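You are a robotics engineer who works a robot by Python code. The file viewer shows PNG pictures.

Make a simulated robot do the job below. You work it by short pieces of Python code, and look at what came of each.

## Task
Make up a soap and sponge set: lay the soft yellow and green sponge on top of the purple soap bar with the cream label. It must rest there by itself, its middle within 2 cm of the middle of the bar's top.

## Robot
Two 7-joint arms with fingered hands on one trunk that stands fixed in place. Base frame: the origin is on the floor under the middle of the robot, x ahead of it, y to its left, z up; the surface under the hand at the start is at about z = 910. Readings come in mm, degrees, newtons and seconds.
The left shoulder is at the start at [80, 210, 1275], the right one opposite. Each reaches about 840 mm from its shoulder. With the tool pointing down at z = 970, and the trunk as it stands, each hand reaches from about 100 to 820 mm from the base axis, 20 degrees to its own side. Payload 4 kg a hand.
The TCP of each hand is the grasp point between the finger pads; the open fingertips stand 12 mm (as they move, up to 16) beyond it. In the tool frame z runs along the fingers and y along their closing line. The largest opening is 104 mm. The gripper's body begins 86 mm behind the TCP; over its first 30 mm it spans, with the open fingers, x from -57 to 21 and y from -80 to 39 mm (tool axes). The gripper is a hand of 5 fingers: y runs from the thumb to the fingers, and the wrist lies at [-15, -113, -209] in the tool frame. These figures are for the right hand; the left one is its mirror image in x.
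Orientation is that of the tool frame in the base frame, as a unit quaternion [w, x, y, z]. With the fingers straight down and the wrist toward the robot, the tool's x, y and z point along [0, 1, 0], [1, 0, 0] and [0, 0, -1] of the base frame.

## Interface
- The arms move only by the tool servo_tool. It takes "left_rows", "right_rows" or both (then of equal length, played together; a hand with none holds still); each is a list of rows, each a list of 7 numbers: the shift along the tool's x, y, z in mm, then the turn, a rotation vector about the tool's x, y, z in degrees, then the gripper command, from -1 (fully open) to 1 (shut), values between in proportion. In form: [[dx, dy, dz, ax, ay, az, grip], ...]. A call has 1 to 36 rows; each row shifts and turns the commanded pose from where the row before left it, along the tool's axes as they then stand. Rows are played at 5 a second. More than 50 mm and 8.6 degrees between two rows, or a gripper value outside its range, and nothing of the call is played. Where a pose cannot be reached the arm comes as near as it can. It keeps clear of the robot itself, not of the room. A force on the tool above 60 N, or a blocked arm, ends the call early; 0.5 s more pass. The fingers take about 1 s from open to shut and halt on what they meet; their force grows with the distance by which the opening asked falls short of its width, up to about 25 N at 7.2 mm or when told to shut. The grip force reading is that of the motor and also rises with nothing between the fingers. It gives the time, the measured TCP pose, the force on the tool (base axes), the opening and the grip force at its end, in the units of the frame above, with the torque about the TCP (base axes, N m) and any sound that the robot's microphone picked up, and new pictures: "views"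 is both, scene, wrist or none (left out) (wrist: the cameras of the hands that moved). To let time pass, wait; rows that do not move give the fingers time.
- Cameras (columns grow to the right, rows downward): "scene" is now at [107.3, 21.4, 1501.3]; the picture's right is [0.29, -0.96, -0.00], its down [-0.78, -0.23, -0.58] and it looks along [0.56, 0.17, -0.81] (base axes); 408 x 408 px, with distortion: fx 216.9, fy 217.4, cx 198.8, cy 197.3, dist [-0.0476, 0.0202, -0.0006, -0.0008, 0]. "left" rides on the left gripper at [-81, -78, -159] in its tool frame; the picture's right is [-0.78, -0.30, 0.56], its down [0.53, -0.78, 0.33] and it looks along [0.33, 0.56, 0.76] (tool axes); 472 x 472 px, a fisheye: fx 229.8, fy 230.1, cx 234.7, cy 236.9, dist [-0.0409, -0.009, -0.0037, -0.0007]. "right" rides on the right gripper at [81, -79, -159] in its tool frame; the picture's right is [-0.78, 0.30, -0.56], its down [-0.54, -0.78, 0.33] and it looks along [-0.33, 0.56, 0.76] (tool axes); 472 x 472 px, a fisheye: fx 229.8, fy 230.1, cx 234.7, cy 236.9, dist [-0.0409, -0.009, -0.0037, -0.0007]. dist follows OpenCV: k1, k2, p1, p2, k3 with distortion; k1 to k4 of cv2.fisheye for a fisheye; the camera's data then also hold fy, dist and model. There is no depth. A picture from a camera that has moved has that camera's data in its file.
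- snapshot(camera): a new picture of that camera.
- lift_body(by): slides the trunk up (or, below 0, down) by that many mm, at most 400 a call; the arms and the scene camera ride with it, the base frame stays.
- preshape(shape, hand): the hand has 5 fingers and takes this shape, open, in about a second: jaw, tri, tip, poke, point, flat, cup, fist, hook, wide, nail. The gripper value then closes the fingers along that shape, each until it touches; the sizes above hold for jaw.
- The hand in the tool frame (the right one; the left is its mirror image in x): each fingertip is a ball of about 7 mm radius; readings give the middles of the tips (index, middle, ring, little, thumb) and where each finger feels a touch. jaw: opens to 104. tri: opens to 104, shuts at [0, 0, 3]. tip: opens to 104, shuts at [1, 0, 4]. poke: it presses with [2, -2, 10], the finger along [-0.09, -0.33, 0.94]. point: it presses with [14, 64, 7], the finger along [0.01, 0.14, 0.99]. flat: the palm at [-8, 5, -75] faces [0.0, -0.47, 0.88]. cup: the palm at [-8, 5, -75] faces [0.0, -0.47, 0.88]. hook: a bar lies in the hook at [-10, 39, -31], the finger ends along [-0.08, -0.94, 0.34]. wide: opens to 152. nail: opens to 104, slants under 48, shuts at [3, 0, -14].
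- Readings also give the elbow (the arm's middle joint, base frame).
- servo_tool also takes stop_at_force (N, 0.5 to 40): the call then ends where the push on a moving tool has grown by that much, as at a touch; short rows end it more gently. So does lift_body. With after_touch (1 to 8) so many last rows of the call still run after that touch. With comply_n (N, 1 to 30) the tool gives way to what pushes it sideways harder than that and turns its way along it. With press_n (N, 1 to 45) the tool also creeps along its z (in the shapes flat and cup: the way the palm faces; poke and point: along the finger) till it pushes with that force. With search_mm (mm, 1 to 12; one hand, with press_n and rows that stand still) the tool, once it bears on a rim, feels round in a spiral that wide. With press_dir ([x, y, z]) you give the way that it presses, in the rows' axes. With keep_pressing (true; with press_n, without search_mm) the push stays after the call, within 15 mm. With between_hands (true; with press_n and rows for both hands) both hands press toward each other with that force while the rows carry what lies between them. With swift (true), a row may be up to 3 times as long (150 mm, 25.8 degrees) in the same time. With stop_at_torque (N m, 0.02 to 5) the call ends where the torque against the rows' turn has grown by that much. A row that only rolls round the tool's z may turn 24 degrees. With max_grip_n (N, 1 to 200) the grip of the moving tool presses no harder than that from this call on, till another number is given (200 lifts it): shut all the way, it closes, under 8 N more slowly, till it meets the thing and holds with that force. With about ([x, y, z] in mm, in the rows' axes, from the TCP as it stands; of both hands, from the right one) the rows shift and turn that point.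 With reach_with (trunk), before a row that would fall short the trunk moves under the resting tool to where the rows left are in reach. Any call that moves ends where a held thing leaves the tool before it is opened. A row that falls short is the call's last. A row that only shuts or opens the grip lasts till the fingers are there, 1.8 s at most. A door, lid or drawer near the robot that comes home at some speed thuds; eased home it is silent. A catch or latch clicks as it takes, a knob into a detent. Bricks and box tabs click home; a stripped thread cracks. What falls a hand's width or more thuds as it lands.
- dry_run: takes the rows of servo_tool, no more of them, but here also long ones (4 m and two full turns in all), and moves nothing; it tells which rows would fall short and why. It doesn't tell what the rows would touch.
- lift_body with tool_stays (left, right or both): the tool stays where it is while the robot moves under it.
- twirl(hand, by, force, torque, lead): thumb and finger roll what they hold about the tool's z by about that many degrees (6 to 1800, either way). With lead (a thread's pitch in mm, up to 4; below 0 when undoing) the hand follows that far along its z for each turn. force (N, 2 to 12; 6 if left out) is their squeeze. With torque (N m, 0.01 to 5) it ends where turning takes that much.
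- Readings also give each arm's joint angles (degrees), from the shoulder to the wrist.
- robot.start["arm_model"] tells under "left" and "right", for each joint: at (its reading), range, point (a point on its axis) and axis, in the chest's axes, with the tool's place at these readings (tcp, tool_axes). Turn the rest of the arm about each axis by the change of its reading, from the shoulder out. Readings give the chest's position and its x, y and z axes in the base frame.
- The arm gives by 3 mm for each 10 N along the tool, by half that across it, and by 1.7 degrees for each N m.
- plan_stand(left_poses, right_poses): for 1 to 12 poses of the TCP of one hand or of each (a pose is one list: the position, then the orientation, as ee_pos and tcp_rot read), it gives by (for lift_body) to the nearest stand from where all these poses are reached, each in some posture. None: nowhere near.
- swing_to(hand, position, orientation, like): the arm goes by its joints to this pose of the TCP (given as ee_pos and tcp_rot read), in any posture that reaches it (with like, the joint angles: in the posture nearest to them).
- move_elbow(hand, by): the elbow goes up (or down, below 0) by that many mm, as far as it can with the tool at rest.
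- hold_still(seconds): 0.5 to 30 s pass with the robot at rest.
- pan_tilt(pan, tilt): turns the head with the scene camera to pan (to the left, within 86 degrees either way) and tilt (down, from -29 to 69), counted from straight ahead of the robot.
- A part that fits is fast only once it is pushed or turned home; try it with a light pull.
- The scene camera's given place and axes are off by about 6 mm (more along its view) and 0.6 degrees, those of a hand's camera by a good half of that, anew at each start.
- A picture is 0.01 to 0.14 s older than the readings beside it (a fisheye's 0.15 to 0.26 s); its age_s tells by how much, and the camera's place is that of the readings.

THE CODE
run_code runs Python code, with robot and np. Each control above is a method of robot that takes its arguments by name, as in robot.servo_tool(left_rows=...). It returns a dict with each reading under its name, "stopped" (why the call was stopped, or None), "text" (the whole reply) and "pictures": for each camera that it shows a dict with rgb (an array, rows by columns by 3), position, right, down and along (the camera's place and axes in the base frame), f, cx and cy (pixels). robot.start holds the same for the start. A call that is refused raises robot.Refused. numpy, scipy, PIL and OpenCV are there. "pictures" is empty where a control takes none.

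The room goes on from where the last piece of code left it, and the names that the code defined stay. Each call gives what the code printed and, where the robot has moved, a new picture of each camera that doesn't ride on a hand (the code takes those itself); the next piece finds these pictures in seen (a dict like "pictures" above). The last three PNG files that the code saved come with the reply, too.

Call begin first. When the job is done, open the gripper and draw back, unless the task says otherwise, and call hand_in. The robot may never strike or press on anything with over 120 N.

Request:
begin()

```text
The code runs in /workdir/runs/start0.
t: 0.0
left_ee_pos: [367.4, 219.3, 1168.9]
left_tcp_rot: [-0.001, 0.708, 0.706, -0.001]
left_force: [0.6, -0.4, -0.2]
left_moment: [-0.03, -0.01, -0.03]
left_finger_gap: 103.8
left_gripper_force: 0.0
left_shape: jaw
left_fingertips: [[-6.3, 56.8, 3.1], [11.2, 59.2, 4.2], [27.3, 59.7, 0.6], [43.5, 56.9, -19.4], [0.4, -59.0, 2.0]]
left_joint angles: [-48.3, 82.2, 50.9, 133.2, -71.3, -115.4, -67.8]
left_elbow: [263.6, -24.3, 1222.4]
right_ee_pos: [590.0, -47.7, 1175.2]
right_tcp_rot: [-0.001, 0.707, 0.708, -0.001]
right_force: [-0.1, -0.4, -0.6]
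right_moment: [-0.01, 0.01, -0.01]
right_finger_gap: 103.4
right_gripper_force: 0.0
right_shape: jaw
right_fingertips: [[5.9, 57.9, 3.0], [-10.8, 59.5, 3.9], [-27.3, 58.7, 0.6], [-42.6, 57.7, -18.6], [-0.4, -58.9, 2.3]]
right_joint angles: [6.7, 75.6, -43.9, 79.8, 30.0, -104.8, 41.2]
right_elbow: [365.4, -257.5, 1184.9]
trunk travel left (down, up): [-650.0, 190.0]
chest position: [3.9, -0.5, 1273.4]
chest axes: [[1.0, 0.0, -0.0028], [0.0, 1.0, 0.0003], [0.0028, -0.0003, 1.0]]
head pan, tilt: [16.6, 54.3]
at 0 s; pictures: scene
```

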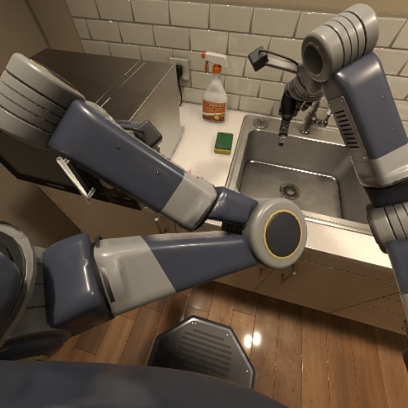

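```python
from PIL import Image
import cv2
print(robot.start.keys())
def save(p,name,s=2):
    im=Image.fromarray(p['rgb']); im=im.resize((im.width*s,im.height*s),Image.LANCZOS); im.save(name)
P={}
for c in ['scene','left','right']:
    r=robot.snapshot(camera=c)
    P[c]=r['pictures'][c]
    print({k:v for k,v in P[c].items() if k!='rgb'})
    save(P[c],c+'.png')
print(robot.start['arm_model'])
```

```text
dict_keys(['stopped', 'text', 't', 'left_ee_pos', 'left_tcp_rot', 'left_force', 'left_moment', 'left_finger_gap', 'left_gripper_force', 'left_shape', 'left_fingertips', 'left_joint angles', 'left_elbow', 'right_ee_pos', 'right_tcp_rot', 'right_force', 'right_moment', 'right_finger_gap', 'right_gripper_force', 'right_shape', 'right_fingertips', 'right_joint angles', 'right_elbow', 'trunk travel left (down, up)', 'chest position', 'chest axes', 'head pan, tilt', 'pictures', 'arm_model'])
{'position': array([ 107.3,   21.4, 1501.3]), 'right': array([ 0.2858, -0.9583, -0.0011]), 'down': array([-0.7798, -0.2319, -0.5815]), 'along': array([ 0.557 ,  0.167 , -0.8136]), 'f': 216.9, 'cx': 198.8, 'cy': 197.3, 'fy': 217.4, 'dist': array([-0.0476,  0.0202, -0.0006, -0.0008,  0.    ]), 'model': 'radial', 'age_s': 0.032}
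{'position': array([ 290.2,  138.2, 1329.1]), 'right': array([-0.2966, -0.7762, -0.5563]), 'down': array([-0.778 ,  0.5342, -0.3307]), 'along': array([ 0.5538,  0.3346, -0.7624]), 'f': 229.8, 'cx': 234.7, 'cy': 236.9, 'fy': 230.1, 'dist': array([-0.0409, -0.009 , -0.0037, -0.0007]), 'model': 'fisheye', 'age_s': 0.215}
{'position': array([ 512.1,   35.4, 1334.7]), 'right': array([ 0.2979, -0.7756,  0.5565]), 'down': array([-0.7768, -0.5358, -0.331 ]), 'along': array([ 0.5549, -0.3336, -0.7621]), 'f': 229.8, 'cx': 234.7, 'cy': 236.9, 'fy': 230.1, 'dist': array([-0.0409, -0.009 , -0.0037, -0.0007]), 'model': 'fisheye', 'age_s': 0.226}
{'left': {'at': [-48.35, 82.2, 50.89, 133.21, -71.26, -115.44, -67.78], 'range': [[-107.0, 107.0], [-66.0, 124.0], [-147.0, 147.0], [2.0, 147.0], [-164.0, 164.0], [-115.0, 115.0], [-172.0, 172.0]], 'point': [[76.2, 210.4, 70.3], [76.4, 210.3, 0.3], [135.7, 143.7, -11.8], [261.3, -20.8, -52.4], [244.2, 64.1, -6.4], [246.5, 234.7, 105.5], [288.9, 234.7, 49.8]], 'axis': [[-0.0028, 0.0003, 1.0], [-0.7472, -0.6646, -0.0019], [-0.6588, 0.7403, 0.1337], [-0.4035, -0.4977, 0.7677], [-0.0117, -0.8362, -0.5483], [0.7367, -0.3779, 0.5607], [-0.6055, 0.0004, 0.7958]], 'slides': [False, False, False, False, False, False, False], 'tcp': [361.0, 219.6, -103.2], 'tool_axes': [[0.0001, 1.0, -0.0004], [1.0, -0.0001, 0.0046], [0.0046, -0.0004, -1.0]]}, 'right': {'at': [6.68, 75.56, -43.89, 79.76, 29.96, -104.79, 41.2], 'range': [[-107.0, 107.0], [-66.0, 124.0], [-147.0, 147.0], [2.0, 147.0], [-164.0, 164.0], [-115.0, 115.0], [-172.0, 172.0]], 'point': [[76.2, -209.6, 70.4], [76.4, -209.7, 0.4], [163.0, -219.8, -21.8], [360.0, -256.8, -87.6], [382.7, -191.1, -18.5], [469.2, -61.1, 112.8], [511.6, -61.1, 57.1]], 'axis': [[0.0028, -0.0003, -1.0], [-0.1163, -0.9932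, -0.0001], [0.9625, -0.1127, -0.2466], [0.0859, -0.7357, 0.6718], [0.4241, 0.6371, 0.6436], [0.5247, -0.7521, 0.3988], [0.6054, 0.0002, -0.796]], 'slides': [False, False, False, False, False, False, False], 'tcp': [583.6, -46.1, -95.9], 'tool_axes': [[-0.0004, 1.0, -0.0001], [1.0, 0.0004, 0.0044], [0.0044, -0.0001, -1.0]]}}
at 0 s; pictures: scene.png, left.png, right.png
```

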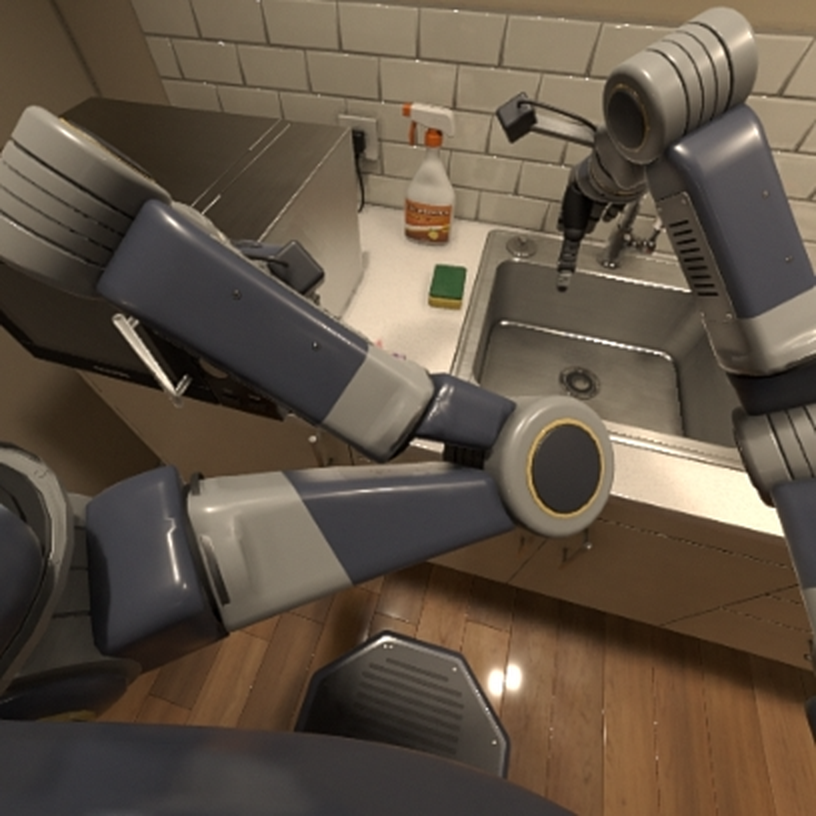

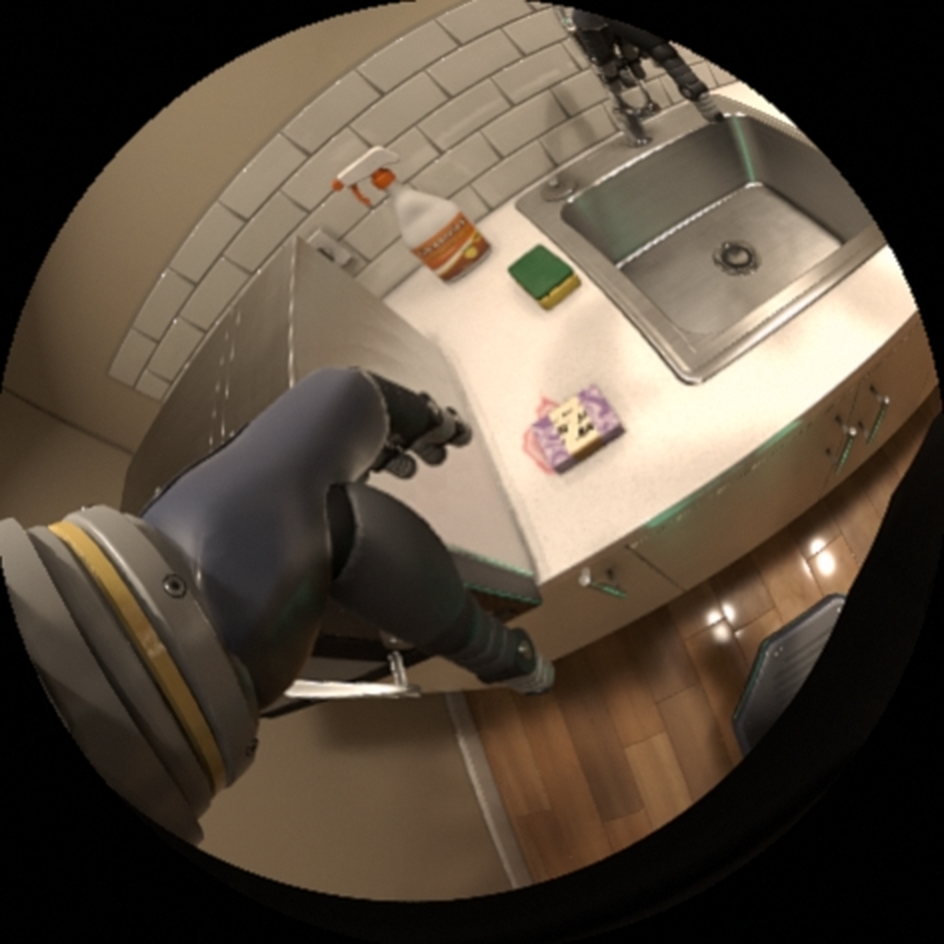

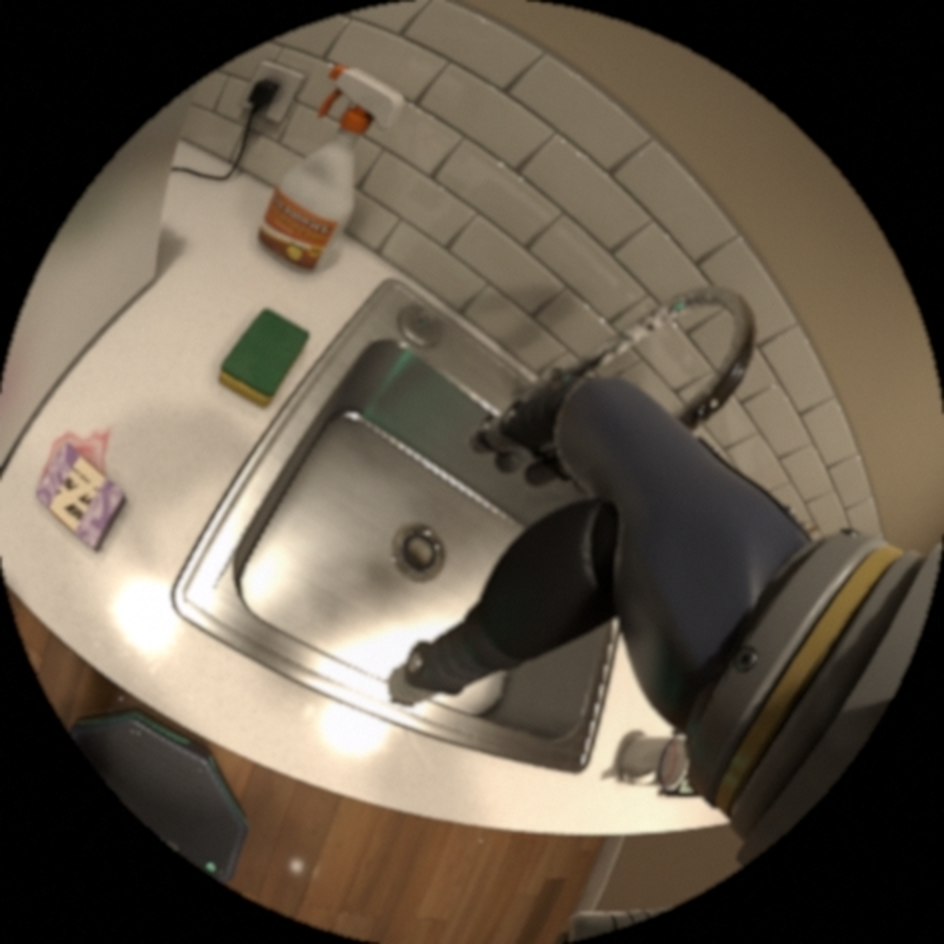

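```python
def crop(p,box,s,name=None):
    x0,y0,x1,y1=box
    im=Image.fromarray(p['rgb']).crop(box).resize(((x1-x0)*s,(y1-y0)*s),Image.BICUBIC)
    if name: im.save(name)
    return im
def ray(p,u,v):
    K=np.array([[p['f'],0,p['cx']],[0,p['fy'],p['cy']],[0,0,1.]])
    pt=np.array([[[u,v]]],float)
    if p['model']=='fisheye': n=cv2.fisheye.undistortPoints(pt,K,np.array(p['dist'],float))[0,0]
    else: n=cv2.undistortPoints(pt,K,np.array(p['dist'],float))[0,0]
    d=n[0]*p['right']+n[1]*p['down']+p['along']
    return d/np.linalg.norm(d)
def onz(p,u,v,z):
    d=ray(p,u,v); return p['position']+d*(z-p['position'][2])/d[2]
def proj(p,X):
    X=np.atleast_2d(np.array(X,float))-p['position']
    c=np.stack([X@p['right'],X@p['down'],X@p['along']],1)
    K=np.array([[p['f'],0,p['cx']],[0,p['fy'],p['cy']],[0,0,1.]])
    if p['model']=='fisheye': o,_=cv2.fisheye.projectPoints(c[None],np.zeros(3),np.zeros(3),K,np.array(p['dist'],float))
    else: o,_=cv2.projectPoints(c,np.zeros(3),np.zeros(3),K,np.array(p['dist'],float))
    return o.reshape(-1,2)
def tri(obs):
    A=np.zeros((3,3));b=np.zeros(3)
    for p,u,v in obs:
        d=ray(p,u,v);M=np.eye(3)-np.outer(d,d);A+=M;b+=M@p['position']
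    X=np.linalg.solve(A,b)
    return X,[np.round(proj(p,X)[0]-[u,v],1) for p,u,v in obs]
crop(P['left'],(240,110,330,250),8,'a.png')
crop(P['right'],(10,140,170,290),6,'b.png')
crop(P['scene'],(170,110,260,200),10,'c.png')
```

```text
at 0 s; pictures: a.png, b.png, c.png
```

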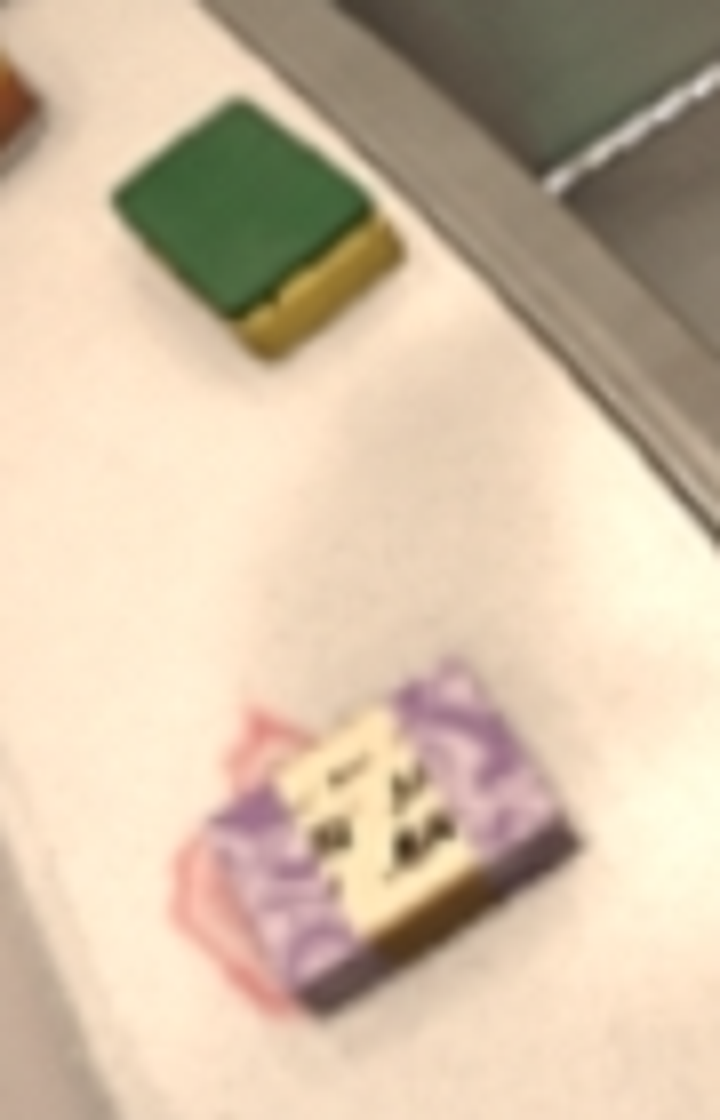

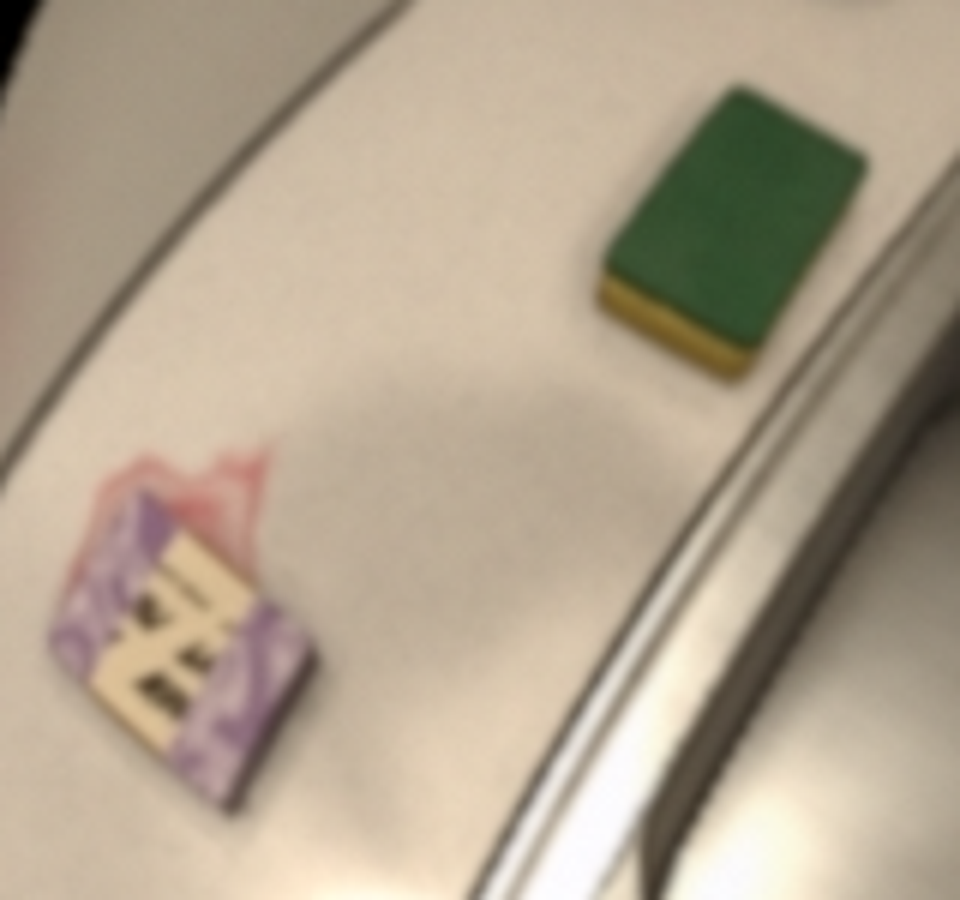

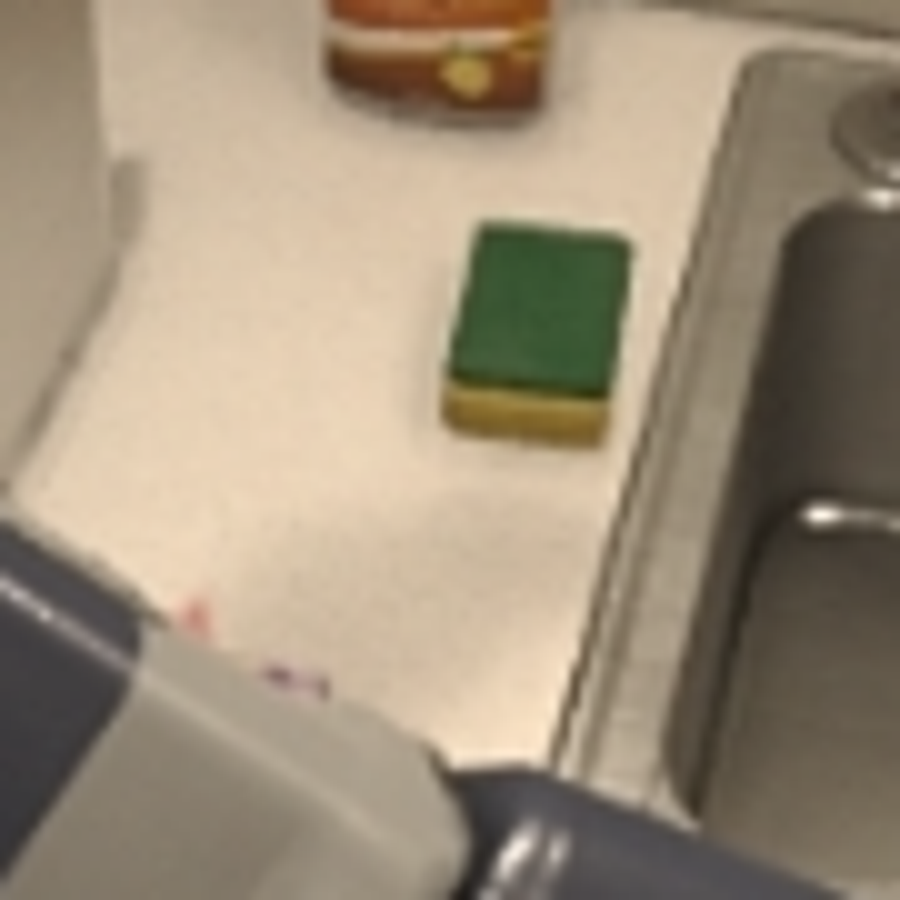

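```python
def cp(p,box,s): return lambda x,y:(p,box[0]+x/s-0.5,box[1]+y/s-0.5)
L=cp(P['left'],(240,110),8);R=cp(P['right'],(10,140),6);S=cp(P['scene'],(170,110),10)
np.set_printoptions(suppress=True,precision=1)
print('sponge top')
for o in [[L(108,200),R(738,80),S(480,220)],[L(240,92),R(872,157),S(637,236)],[L(378,205),R(752,350),S(614,392)],[L(228,320),R(600,265),S(446,372)]]:
    print(tri(o))
print('bottom')
for o in [[L(408,252),R(738,385),S(605,448)],[L(270,367),R(595,300),S(441,428)]]:
    print(tri(o))
print('soap')
for o in [[L(208,822),R(145,485)],[L(455,652),R(315,640)],[L(562,818),R(222,805)],[L(295,990),R(45,640)]]:
    print(tri(o))
print('stain',tri([L(255,703),R(275,440),S(200,598)]))
L2=cp(P['left'],(0,0),2);R2=cp(P['right'],(0,0),2);S2=cp(P['scene'],(0,0),2)
print('mw top back right',tri([L2(298,236),S2(350,128)]))
print('mw bottom back right',tri([L2(432,338),S2(361,278),R2(157,276)]))
print('mw bottom front right',tri([L2(540,602),S2(283,420)]))
print('spray top',tri([L2(338,186),S2(407,110),R2(338,72)]))
print('spray cap',tri([L2(383,178),S2(434,139),R2(357,120)]))
for q in [(540,580),(660,520),(800,425)]: print(onz(*L2(*q),910))
print('sink corner',onz(*L2(695,382),910),onz(*R2(175,608),910))
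print('faucet',onz(*L2(640,140),915),onz(*S2(608,260),915))
```

```text
sponge top
(array([806.9, 149.9, 960. ]), [array([-2.4,  0.7]), array([-0.1,  2.7]), array([ 0.9, -0.5])])
(array([808.5,  90.3, 964.5]), [array([-2.5,  0.4]), array([0.7, 3.4]), array([ 0.3, -0.4])])
(array([726.5,  82.4, 956.7]), [array([-2.2,  0.5]), array([1.1, 3.1]), array([ 0.2, -0.3])])
(array([720.1, 142.4, 957.3]), [array([-1.9,  0.9]), array([0.2, 2.3]), array([ 0.8, -0.5])])
bottom
(array([727.7,  82.4, 930. ]), [array([-1.9,  1.1]), array([1.1, 3.1]), array([ 0.3, -0.8])])
(array([723.5, 142.7, 927.9]), [array([-2.4,  1.3]), array([0.4, 3. ]), array([ 1. , -0.8])])
soap
(array([575.6, 223.7, 951.6]), [array([-2.5, -0.1]), array([1. , 2.8])])
(array([574. , 145.1, 952.7]), [array([-2.4,  0.1]), array([1.3, 2.8])])
(array([518.9, 146.1, 947.9]), [array([-2.7,  0.1]), array([1.4, 2.9])])
(array([517.9, 223.8, 953.7]), [array([-3.1, -0.1]), array([1.3, 3.3])])
stain (array([619.7, 205.6, 921.3]), [array([-3.1,  2.1]), array([0.9, 3.5]), array([ 1.2, -1. ])])
mw top back right (array([ 752. ,  283.1, 1210.9]), [array([-3.2,  1.1]), array([2.1, 1.5])])
mw bottom back right (array([762.6, 283.4, 954.4]), [array([2.6, 6.2]), array([ 2.8, -5.6]), array([-2.2,  2. ])])
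mw bottom front right (array([416.1, 306.2, 905.3]), [array([-1.3,  1.4]), array([1.3, 0. ])])
spray top (array([ 913.6,  240.8, 1182.4]), [array([-2.7,  0.3]), array([1.6, 0.9]), array([-0.8,  0.9])])
spray cap (array([ 904.4,  189. , 1146.9]), [array([-1.9,  0.2]), array([1.2, 0.2]), array([-1.2,  1.1])])
[436.9 291.6 910. ]
[426.8 157.1 910. ]
[423.9 -14.6 910. ]
sink corner [529.7  48.7 910. ] [523.1  66.  910. ]
faucet [ 978.1 -209.6  915. ] [ 985.  -191.8  915. ]
at 0 s; pictures: none, as the robot has not moved
```

```python
from scipy.spatial.transform import Rotation as Rot
st=dict(robot.start)
def upd(r):
    for k,v in r.items():
        if k not in('pictures',): st[k]=v
    return r
def Rq(q): return Rot.from_quat([q[1],q[2],q[3],q[0]])
def qR(R): q=R.as_quat(); return [q[3],q[0],q[1],q[2]]
DOWN=Rot.from_matrix(np.array([[0,1,0],[1,0,0],[0,0,-1.]]).T)
def ori(yaw=0,tilt=0): return Rot.from_euler('z',yaw,degrees=True)*Rot.from_euler('y',-tilt,degrees=True)*DOWN
def mkrows(h,pos,R=None,g=-1,step=20,astep=4,p0=None,R0=None):
    if p0 is None: p0=np.array(st[h+'_ee_pos'],float)
    if R0 is None: R0=Rq(st[h+'_tcp_rot'])
    if R is None: R=R0
    d=np.array(pos,float)-p0; rv=(R0.inv()*R).as_rotvec()
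    n=int(max(1,np.ceil(np.linalg.norm(d)/step),np.ceil(np.degrees(np.linalg.norm(rv))/astep)))
    rows=[]
    for i in range(n):
        Ri=R0*Rot.from_rotvec(rv*i/n)
        rows.append([*map(float,Ri.inv().apply(d/n)),*map(float,np.degrees(rv/n)),float(g)])
    return rows
def show(r,h):
    print('stopped:',r['stopped'])
    for k in ['ee_pos','tcp_rot','force','finger_gap','gripper_force','joint angles','elbow']:
        print(' ',k,r.get(h+'_'+k))
def go(h,pos,R=None,g=-1,step=20,astep=4,views='none',**kw):
    r=upd(robot.servo_tool(**{h+'_rows':mkrows(h,pos,R,g,step,astep)},views=views,**kw)); show(r,h); return r
print(robot.dry_run(right_rows=mkrows('right',[500,-190,1175],DOWN))['text'])
rows=mkrows('left',[420,150,1169],DOWN,step=40)+mkrows('left',[700,115,1080],DOWN,p0=np.array([420,150,1169.]),step=40)+mkrows('left',[780,115,925],DOWN,p0=np.array([700,115,1080.]),step=40)
print(len(rows),robot.dry_run(left_rows=rows)['text'])
print(robot.plan_stand(left_poses=[[780,115,922]+qR(DOWN),[780,115,1020]+qR(DOWN),[540,185,945]+qR(DOWN),[540,185,1020]+qR(DOWN)])['text'])
```

```text
every row is in reach
right fingertips at the last pose, as now bent (base frame): [[557.0, -183.0, 1173.0], [558.0, -200.0, 1172.0], [558.0, -217.0, 1176.0], [556.0, -232.0, 1195.0], [440.0, -189.0, 1174.0]]
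16 left hand would fall short: row 16 (row 16: joint 4 at its end (1 is at the shoulder); short by 11.0 mm and 0.0 degrees; the last pose is in reach with the trunk moved by -50.0 mm; with reach_with the robot looks for a place from which the rows are in reach)
left fingertips at the last pose, as now bent (base frame): [[839.0, 111.0, 926.0], [840.0, 128.0, 925.0], [841.0, 145.0, 929.0], [837.0, 160.0, 948.0], [722.0, 116.0, 926.0]]
by: None
at 0 s; pictures: scene
```

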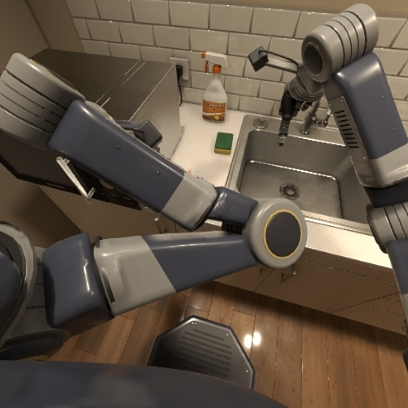

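```python
V={'L0':P['left'],'R0':P['right'],'S0':P['scene']}
def snap(c,name):
    robot.hold_still(seconds=0.5)
    r=robot.snapshot(camera=c); V[name]=r['pictures'][c]; save(V[name],name+'.png'); return V[name]
go('right',[520,-220,1175],DOWN)
go('left',[370,150,1169],DOWN)
snap('left','L1');snap('right','R1');
```

```text
stopped: None
  ee_pos [521.4, -217.8, 1175.9]
  tcp_rot [-0.001, 0.707, 0.708, 0.0]
  force [-1.3, 0.0, 0.4]
  finger_gap 103.4
  gripper_force 0.0
  joint angles [41.6, 73.2, -47.5, 102.6, 50.1, -105.9, 35.0]
  elbow [279.8, -411.2, 1176.6]
stopped: None
  ee_pos [369.1, 150.2, 1170.3]
  tcp_rot [-0.002, 0.708, 0.706, 0.0]
  force [-0.5, -0.2, 0.0]
  finger_gap 103.8
  gripper_force 0.1
  joint angles [-73.3, 84.7, 54.9, 132.8, -78.5, -98.6, -52.4]
  elbow [149.1, -77.6, 1240.1]
at 6 s; pictures: scene, L1.png, R1.png
```

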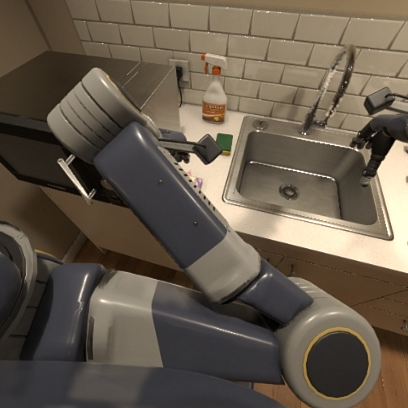

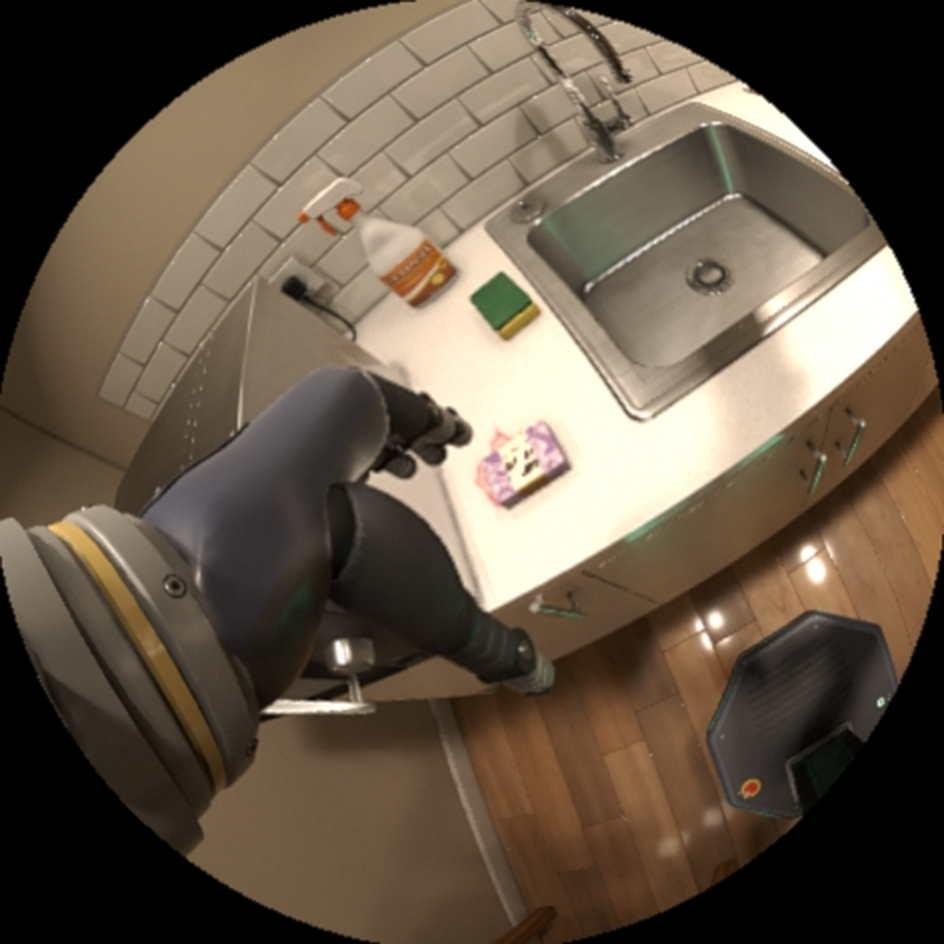

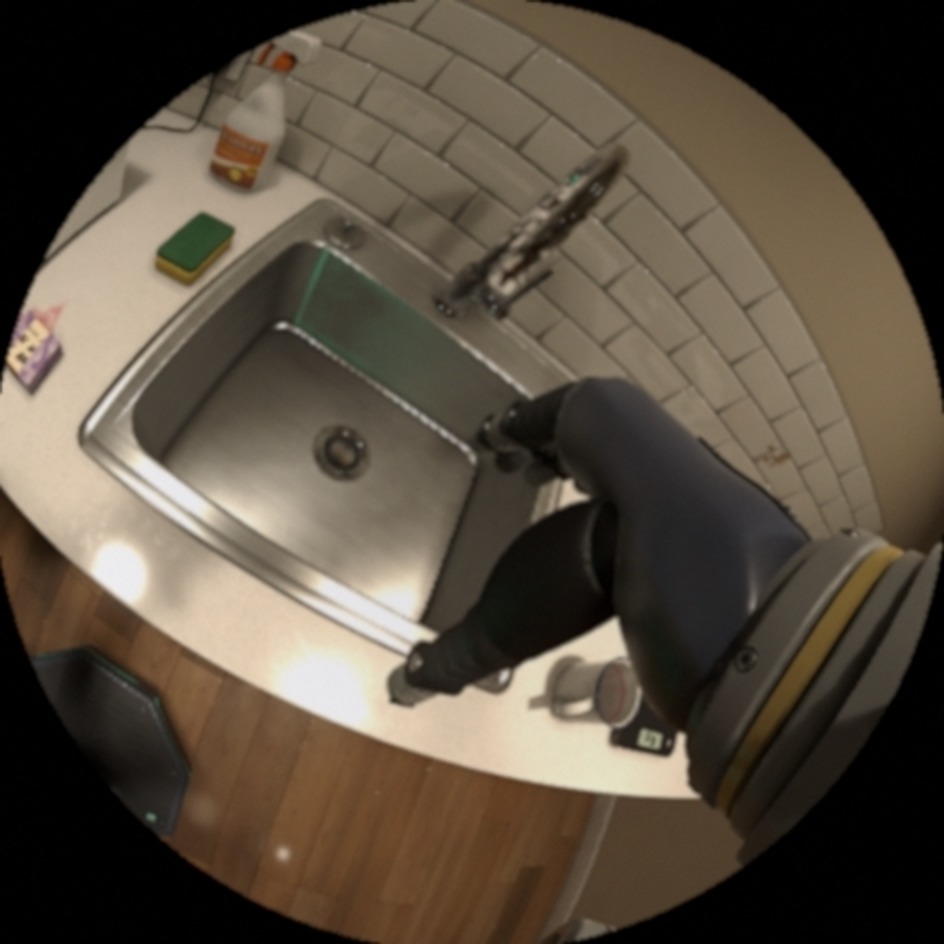

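```python
go('left',[520,130,1160],DOWN)
snap('left','L2')
go('left',[650,115,1100],DOWN)
snap('left','L3');
```

```text
stopped: None
  ee_pos [519.5, 132.0, 1160.8]
  tcp_rot [0.002, 0.704, 0.711, -0.001]
  force [0.1, -0.2, -0.7]
  finger_gap 103.8
  gripper_force 0.0
  joint angles [-58.7, 84.5, 65.5, 103.5, -65.5, -86.5, -38.2]
  elbow [218.3, -51.2, 1242.8]
stopped: None
  ee_pos [650.9, 113.2, 1100.3]
  tcp_rot [0.001, 0.708, 0.707, 0.002]
  force [-0.2, -0.2, 0.3]
  finger_gap 103.8
  gripper_force 0.1
  joint angles [-44.1, 81.2, 70.4, 72.4, -59.6, -71.5, -25.3]
  elbow [278.1, -8.0, 1224.4]
at 11 s; pictures: scene, L2.png, L3.png
```

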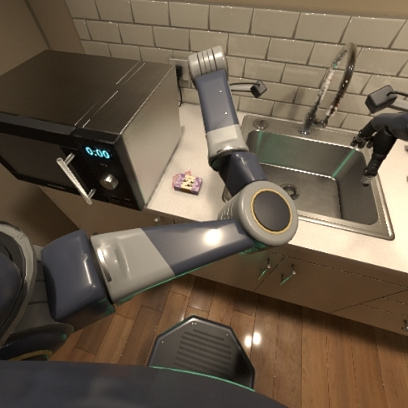

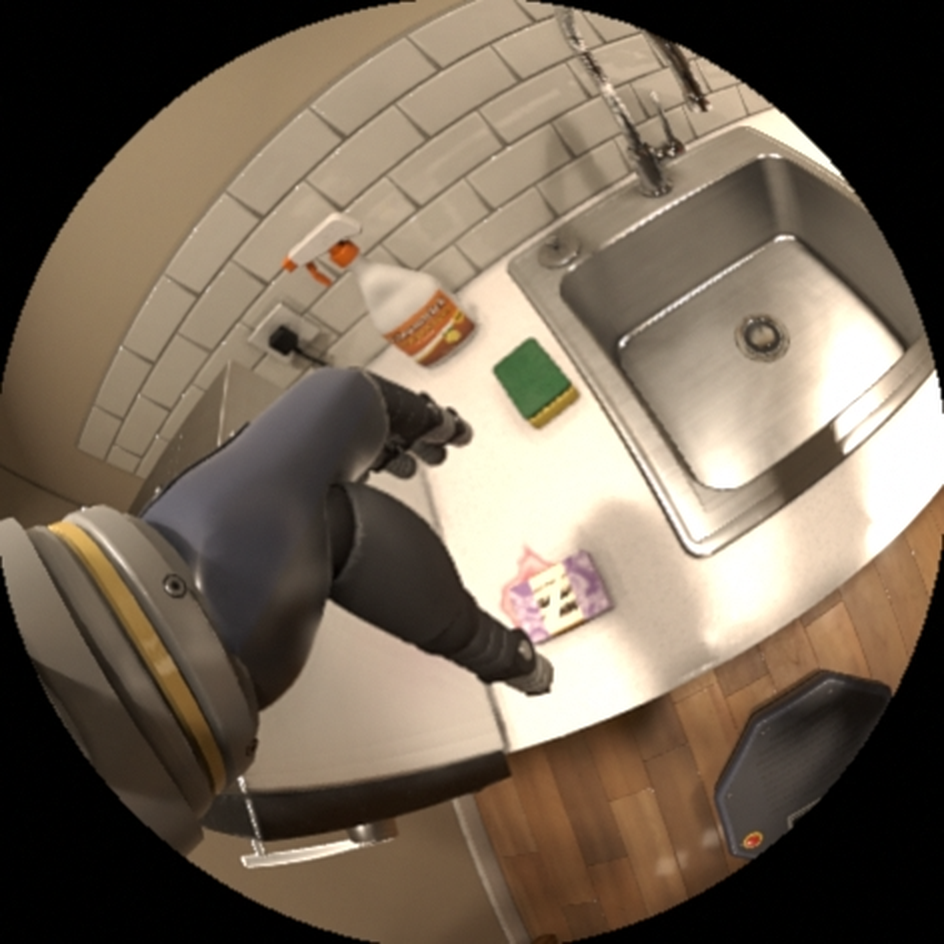

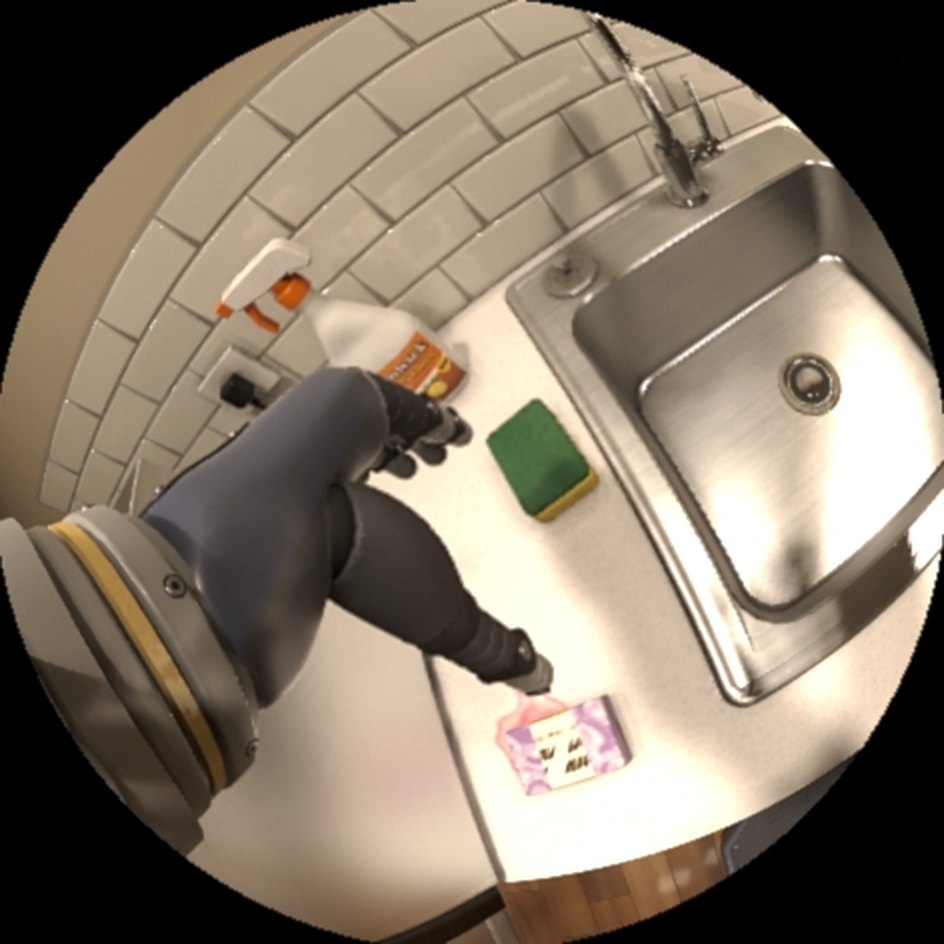

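```python
V['S1']=seen['scene']
def sheet(items,name):
    ims=[crop(V[k],b,s) for k,b,s in items]
    W=sum(i.width for i in ims[:2]);H=ims[0].height*((len(ims)+1)//2)
    o=Image.new('RGB',(W,H))
    for j,i in enumerate(ims): o.paste(i,((j%2)*ims[0].width,(j//2)*ims[0].height))
    o.save(name)
sheet([('L1',(220,120,290,190),7),('L2',(235,155,305,225),7),('L3',(235,195,305,265),7),('R1',(65,90,135,160),7)],'a.png')
sheet([('L1',(225,195,295,265),7),('L2',(243,260,313,330),7),('L3',(247,335,317,405),7),('S1',(150,150,220,220),7)],'b.png')
```

```text
at 11 s; pictures: a.png, b.png
```

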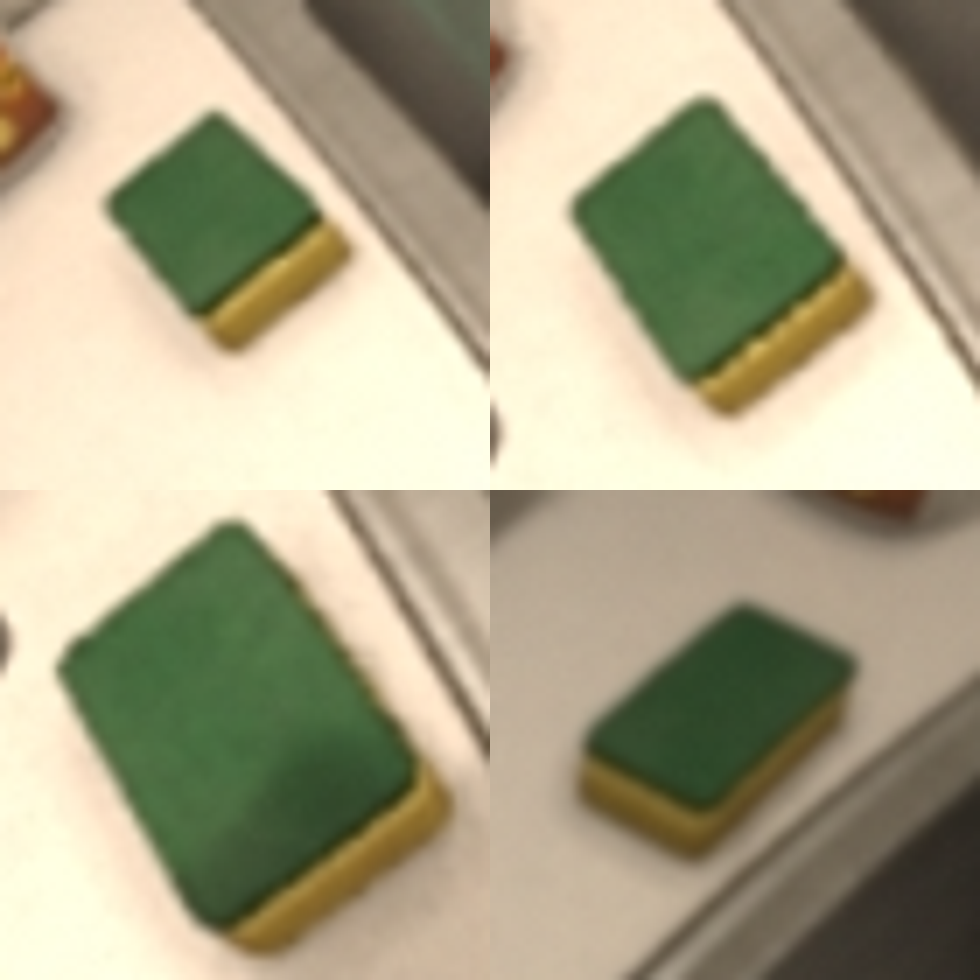

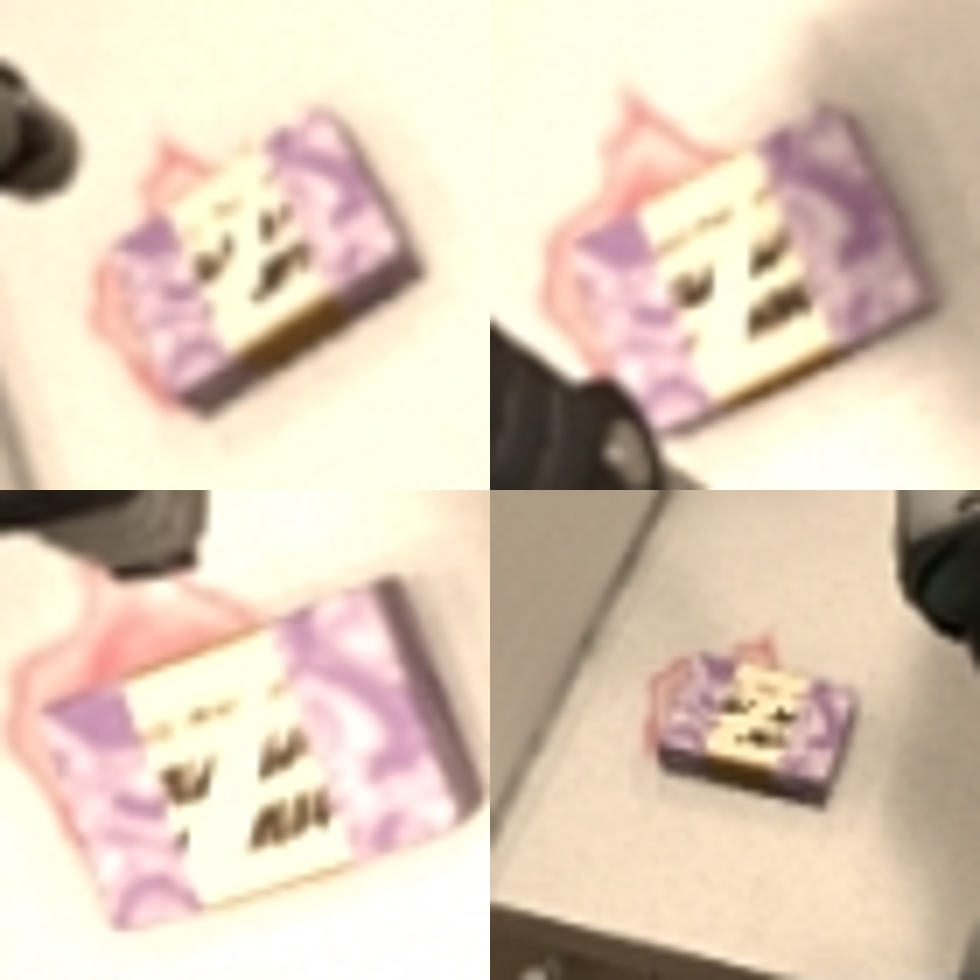

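```python
from scipy.optimize import least_squares
obs=[]
def add(k,box,s,off,pts):
    for n,(x,y) in pts.items(): obs.append((k,n,box[0]+(x-off[0])/s-0.5,box[1]+(y-off[1])/s-0.5))
# names: s/p + F/N + L/R + t/b
add('L0',(240,110),8,(0,0),dict(sFLt=(108,200),sFRt=(240,92),sNRt=(378,205),sNLt=(228,320),sNRb=(408,252),sNLb=(270,367),pFLt=(208,822),pFRt=(455,652),pNRt=(562,818),pNLt=(295,990),pNRb=(583,848),pNLb=(320,1020),stain=(255,703)))
add('R0',(10,140),6,(0,0),dict(sFLt=(738,80),sFRt=(872,157),sNRt=(752,350),sNLt=(600,265),sNRb=(738,385),sNLb=(595,300),pFLt=(145,485),pFRt=(315,640),pNRt=(222,805),pNLt=(45,640),stain=(275,440)))
add('S0',(170,110),10,(0,0),dict(sFLt=(480,220),sFRt=(637,236),sNRt=(614,392),sNLt=(446,372),sNRb=(605,448),sNLb=(441,428),stain=(200,598)))
add('L1',(220,120),7,(0,0),dict(sFLt=(101,205),sFRt=(215,107),sNRt=(322,210),sNLt=(195,315),sNRb=(355,252),sNLb=(232,357)))
add('L2',(235,155),7,(490,0),dict(sFLt=(566,207),sFRt=(708,90),sNRt=(843,260),sNLt=(686,382),sNRb=(878,300),sNLb=(727,422)))
add('L3',(235,195),7,(0,490),dict(sFLt=(52,662),sFRt=(236,512),sNRt=(420,770),sNLt=(205,928),sNRb=(457,812),sNLb=(260,962)))
add('R1',(65,90),7,(490,490),dict(sFLt=(742,597),sFRt=(863,660),sNRt=(705,808),sNLt=(580,745),sNRb=(695,865),sNLb=(575,800)))
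add('L1',(225,195),7,(0,0),dict(pFLt=(112,245),pFRt=(320,103),pNRt=(402,245),pNLt=(175,392),pNRb=(426,272),pNLb=(205,419),stain=(165,138)))
add('L2',(243,260),7,(490,0),dict(pFLt=(573,240),pFRt=(825,102),pNRt=(918,298),pNRb=(940,305),stain=(628,88)))
add('L3',(247,335),7,(0,490),dict(pFLt=(40,710),pFRt=(372,583),pNRt=(460,820),pNLt=(115,932),pFRb=(398,575),pNRb=(485,805)))
add('S1',(150,150),7,(490,490),dict(pFLt=(695,651),pFRt=(857,685),pNRt=(829,782),pNLt=(659,745),pNRb=(825,808),pNLb=(658,772),stain=(770,632)))
def corr(k,x):
    i='LRS'.index(k[0]); e=x[6*i:6*i+6]; p=dict(V[k])
    M=np.stack([p['right'],p['down'],p['along']],1)
    M2=M@Rot.from_rotvec(np.radians(e[:3])).as_matrix()
    p['position']=p['position']+M@e[3:]; p['right'],p['down'],p['along']=M2.T
    return p
def pt(n,x):
    if n=='stain': return np.array([x[31],x[32],x[30]])
    b=x[18:24] if n[0]=='s' else x[24:30]
    a=np.radians(b[2]); dx=b[3]/2*(1 if n[1]=='F' else -1); dy=b[4]/2*(1 if n[2]=='L' else -1)
    return np.array([b[0]+dx*np.cos(a)-dy*np.sin(a),b[1]+dx*np.sin(a)+dy*np.cos(a),b[5] if n[3]=='t' else x[30]])
def res(x):
    C={k:corr(k,x) for k in set(o[0] for o in obs)}
    r=[(proj(C[k],pt(n,x))[0]-[u,v])/0.6 for k,n,u,v in obs]
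    sig=np.array([.35]*3+[3]*3+[.35]*3+[3]*3+[.5]*3+[5]*3)
    return np.concatenate(r+[x[:18]/sig])
x0=np.r_[np.zeros(18),770,115,0,85,60,945,545,185,0,56,78,935,912,620,205]
sol=least_squares(res,x0,loss='soft_l1'); X=sol.x
sd=np.sqrt(np.diag(np.linalg.inv(sol.jac.T@sol.jac)))
np.set_printoptions(suppress=True,precision=2)
print(X[:18].reshape(3,6));print('sponge',X[18:24],sd[18:24]);print('soap',X[24:30],sd[24:30]);print('table',X[30],sd[30],'rms',np.std(res(X)[:-18])*0.6)
C={k:corr(k,X) for k in V}
f=lambda k:cp(C[k],(0,0),2)
print('mw back top',tri([f('L0')(298,236),f('S0')(350,128),f('L1')(259,276),f('L2')(231,361)]))
print('mw front bottom',tri([f('L0')(540,602),f('L2')(511,775),f('S1')(283,420)]))
print('spray',tri([f('L0')(383,178),f('S0')(434,139),f('R0')(357,120),f('L3')(291,291)]))
print('spray base',[onz(*f('L2')(*q),X[30]) for q in [(475,328),(428,366)]])
```

```text
[[-0.03 -0.3  -0.08 -3.1   5.62 -0.16]
 [-0.2   0.16 -0.11  5.93  1.26  1.2 ]
 [ 0.02  0.15  0.52  0.33 -1.76  4.79]]
sponge [785.8  117.06   5.39  93.71  61.93 940.76] [3.6  4.   0.34 0.94 0.56 3.51]
soap [552.22 189.73  -0.11  58.62  82.83 935.28] [3.45 4.   0.37 0.61 0.62 3.31]
table 913.7644258708559 3.464691375981323 rms 0.3564965093796606
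mw back top (array([ 785.93,  295.25, 1200.09]), [array([-0.1, -0.3]), array([ 0.4, -0.1]), array([-0.3,  0.8]), array([ 0.1, -0.1])])
mw front bottom (array([407.39, 297.67, 931.59]), [array([ 0.8, -0.7]), array([-0.7,  0.1]), array([-0.3,  0.2])])
spray (array([ 942.87,  195.56, 1132.03]), [array([0.5, 0.1]), array([-0. , -0.8]), array([-0.3,  0.4]), array([-0. ,  0.1])])
spray base [array([945.68, 153.3 , 913.76]), array([942.74, 241.79, 913.76])]
at 11 s; pictures: none, as the robot has not moved
```

```python
r=upd(robot.lift_body(by=-80)); show(r,'left'); print(r['right_ee_pos'],r['chest position'])
r=upd(robot.preshape(shape='wide',hand='left')); print(r['left_finger_gap'],r['left_fingertips'])
for t in [0,3,4,5,6]:
    G=ori(5.4,t)
    rows=mkrows('left',[786,115,1010],G,step=40)+mkrows('left',[786,115,926],G,p0=np.array([786,115,1010.]),R0=G,step=20)
    print(t,robot.dry_run(left_rows=rows)['text'])
print(ori(5.4,5).as_matrix())
```

```text
stopped: None
  ee_pos [650.1, 114.5, 1022.3]
  tcp_rot [0.003, 0.708, 0.706, 0.003]
  force [-0.4, -0.2, 0.1]
  finger_gap 103.8
  gripper_force 0.2
  joint angles [-44.2, 81.7, 70.7, 72.6, -60.0, -71.4, -25.5]
  elbow [278.8, -10.2, 1146.1]
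[520.3, -218.5, 1094.9] [4.9, -1.6, 1197.2]
149.5 [[-5.9, 82.4, -13.1], [11.8, 81.3, -11.1], [28.4, 80.3, -14.3], [44.6, 76.7, -35.5], [1.2, -83.1, -15.7]]
0 every row is in reach
left fingertips at the last pose, as now bent (base frame): [[870.0, 116.0, 938.0], [867.0, 133.0, 936.0], [865.0, 150.0, 939.0], [860.0, 166.0, 961.0], [705.0, 108.0, 940.0]]
3 every row is in reach
left fingertips at the last pose, as now bent (base frame): [[869.0, 116.0, 942.0], [866.0, 133.0, 940.0], [865.0, 150.0, 943.0], [858.0, 166.0, 965.0], [704.0, 108.0, 936.0]]
4 every row is in reach
left fingertips at the last pose, as now bent (base frame): [[868.0, 116.0, 943.0], [866.0, 133.0, 941.0], [864.0, 150.0, 944.0], [857.0, 166.0, 966.0], [704.0, 108.0, 934.0]]
5 every row is in reach
left fingertips at the last pose, as now bent (base frame): [[868.0, 116.0, 945.0], [866.0, 133.0, 943.0], [864.0, 150.0, 946.0], [856.0, 166.0, 968.0], [703.0, 108.0, 933.0]]
6 every row is in reach
left fingertips at the last pose, as now bent (base frame): [[868.0, 116.0, 947.0], [865.0, 133.0, 944.0], [863.0, 150.0, 947.0], [856.0, 166.0, 969.0], [703.0, 108.0, 932.0]]
[[-0.09  0.99  0.09]
 [ 1.    0.09  0.01]
 [ 0.    0.09 -1.  ]]
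at 13 s; pictures: scene
```

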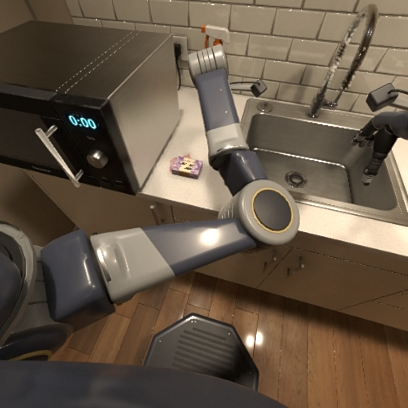

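```python
for g in [-0.15,-0.3,-0.55]:
    r=upd(robot.servo_tool(left_rows=[[0,0,0,0,0,0,g]]*3,views='none')); print(g,r['left_finger_gap'],r['left_fingertips'],r['left_gripper_force'])
G=ori(5.4,2)
go('left',[785,114,995],G,g=-0.55,step=15)
snap('left','L4');snap('right','R2');
```

```text
-0.15 85.9 [[-6.4, 50.4, 3.7], [10.8, 50.3, 4.2], [27.2, 52.4, 0.3], [42.5, 50.3, -16.2], [0.0, -52.2, 3.2]] 0.0
-0.3 94.3 [[-6.5, 56.3, 3.6], [10.6, 56.2, 4.4], [28.0, 57.2, -0.4], [43.2, 55.8, -17.8], [-0.1, -57.1, 2.1]] 0.0
-0.55 118.5 [[-5.5, 66.3, -0.4], [10.8, 66.2, -0.4], [27.6, 67.1, -4.5], [43.1, 63.6, -24.1], [0.2, -65.8, -2.4]] 0.1
stopped: None
  ee_pos [786.0, 113.7, 993.6]
  tcp_rot [0.011, 0.674, 0.738, 0.01]
  force [-0.2, 0.2, 0.3]
  finger_gap 118.5
  gripper_force 0.0
  joint angles [-16.1, 86.8, 62.2, 16.2, -67.5, -55.8, 8.4]
  elbow [361.6, 109.1, 1170.5]
at 22 s; pictures: scene, L4.png, R2.png
```

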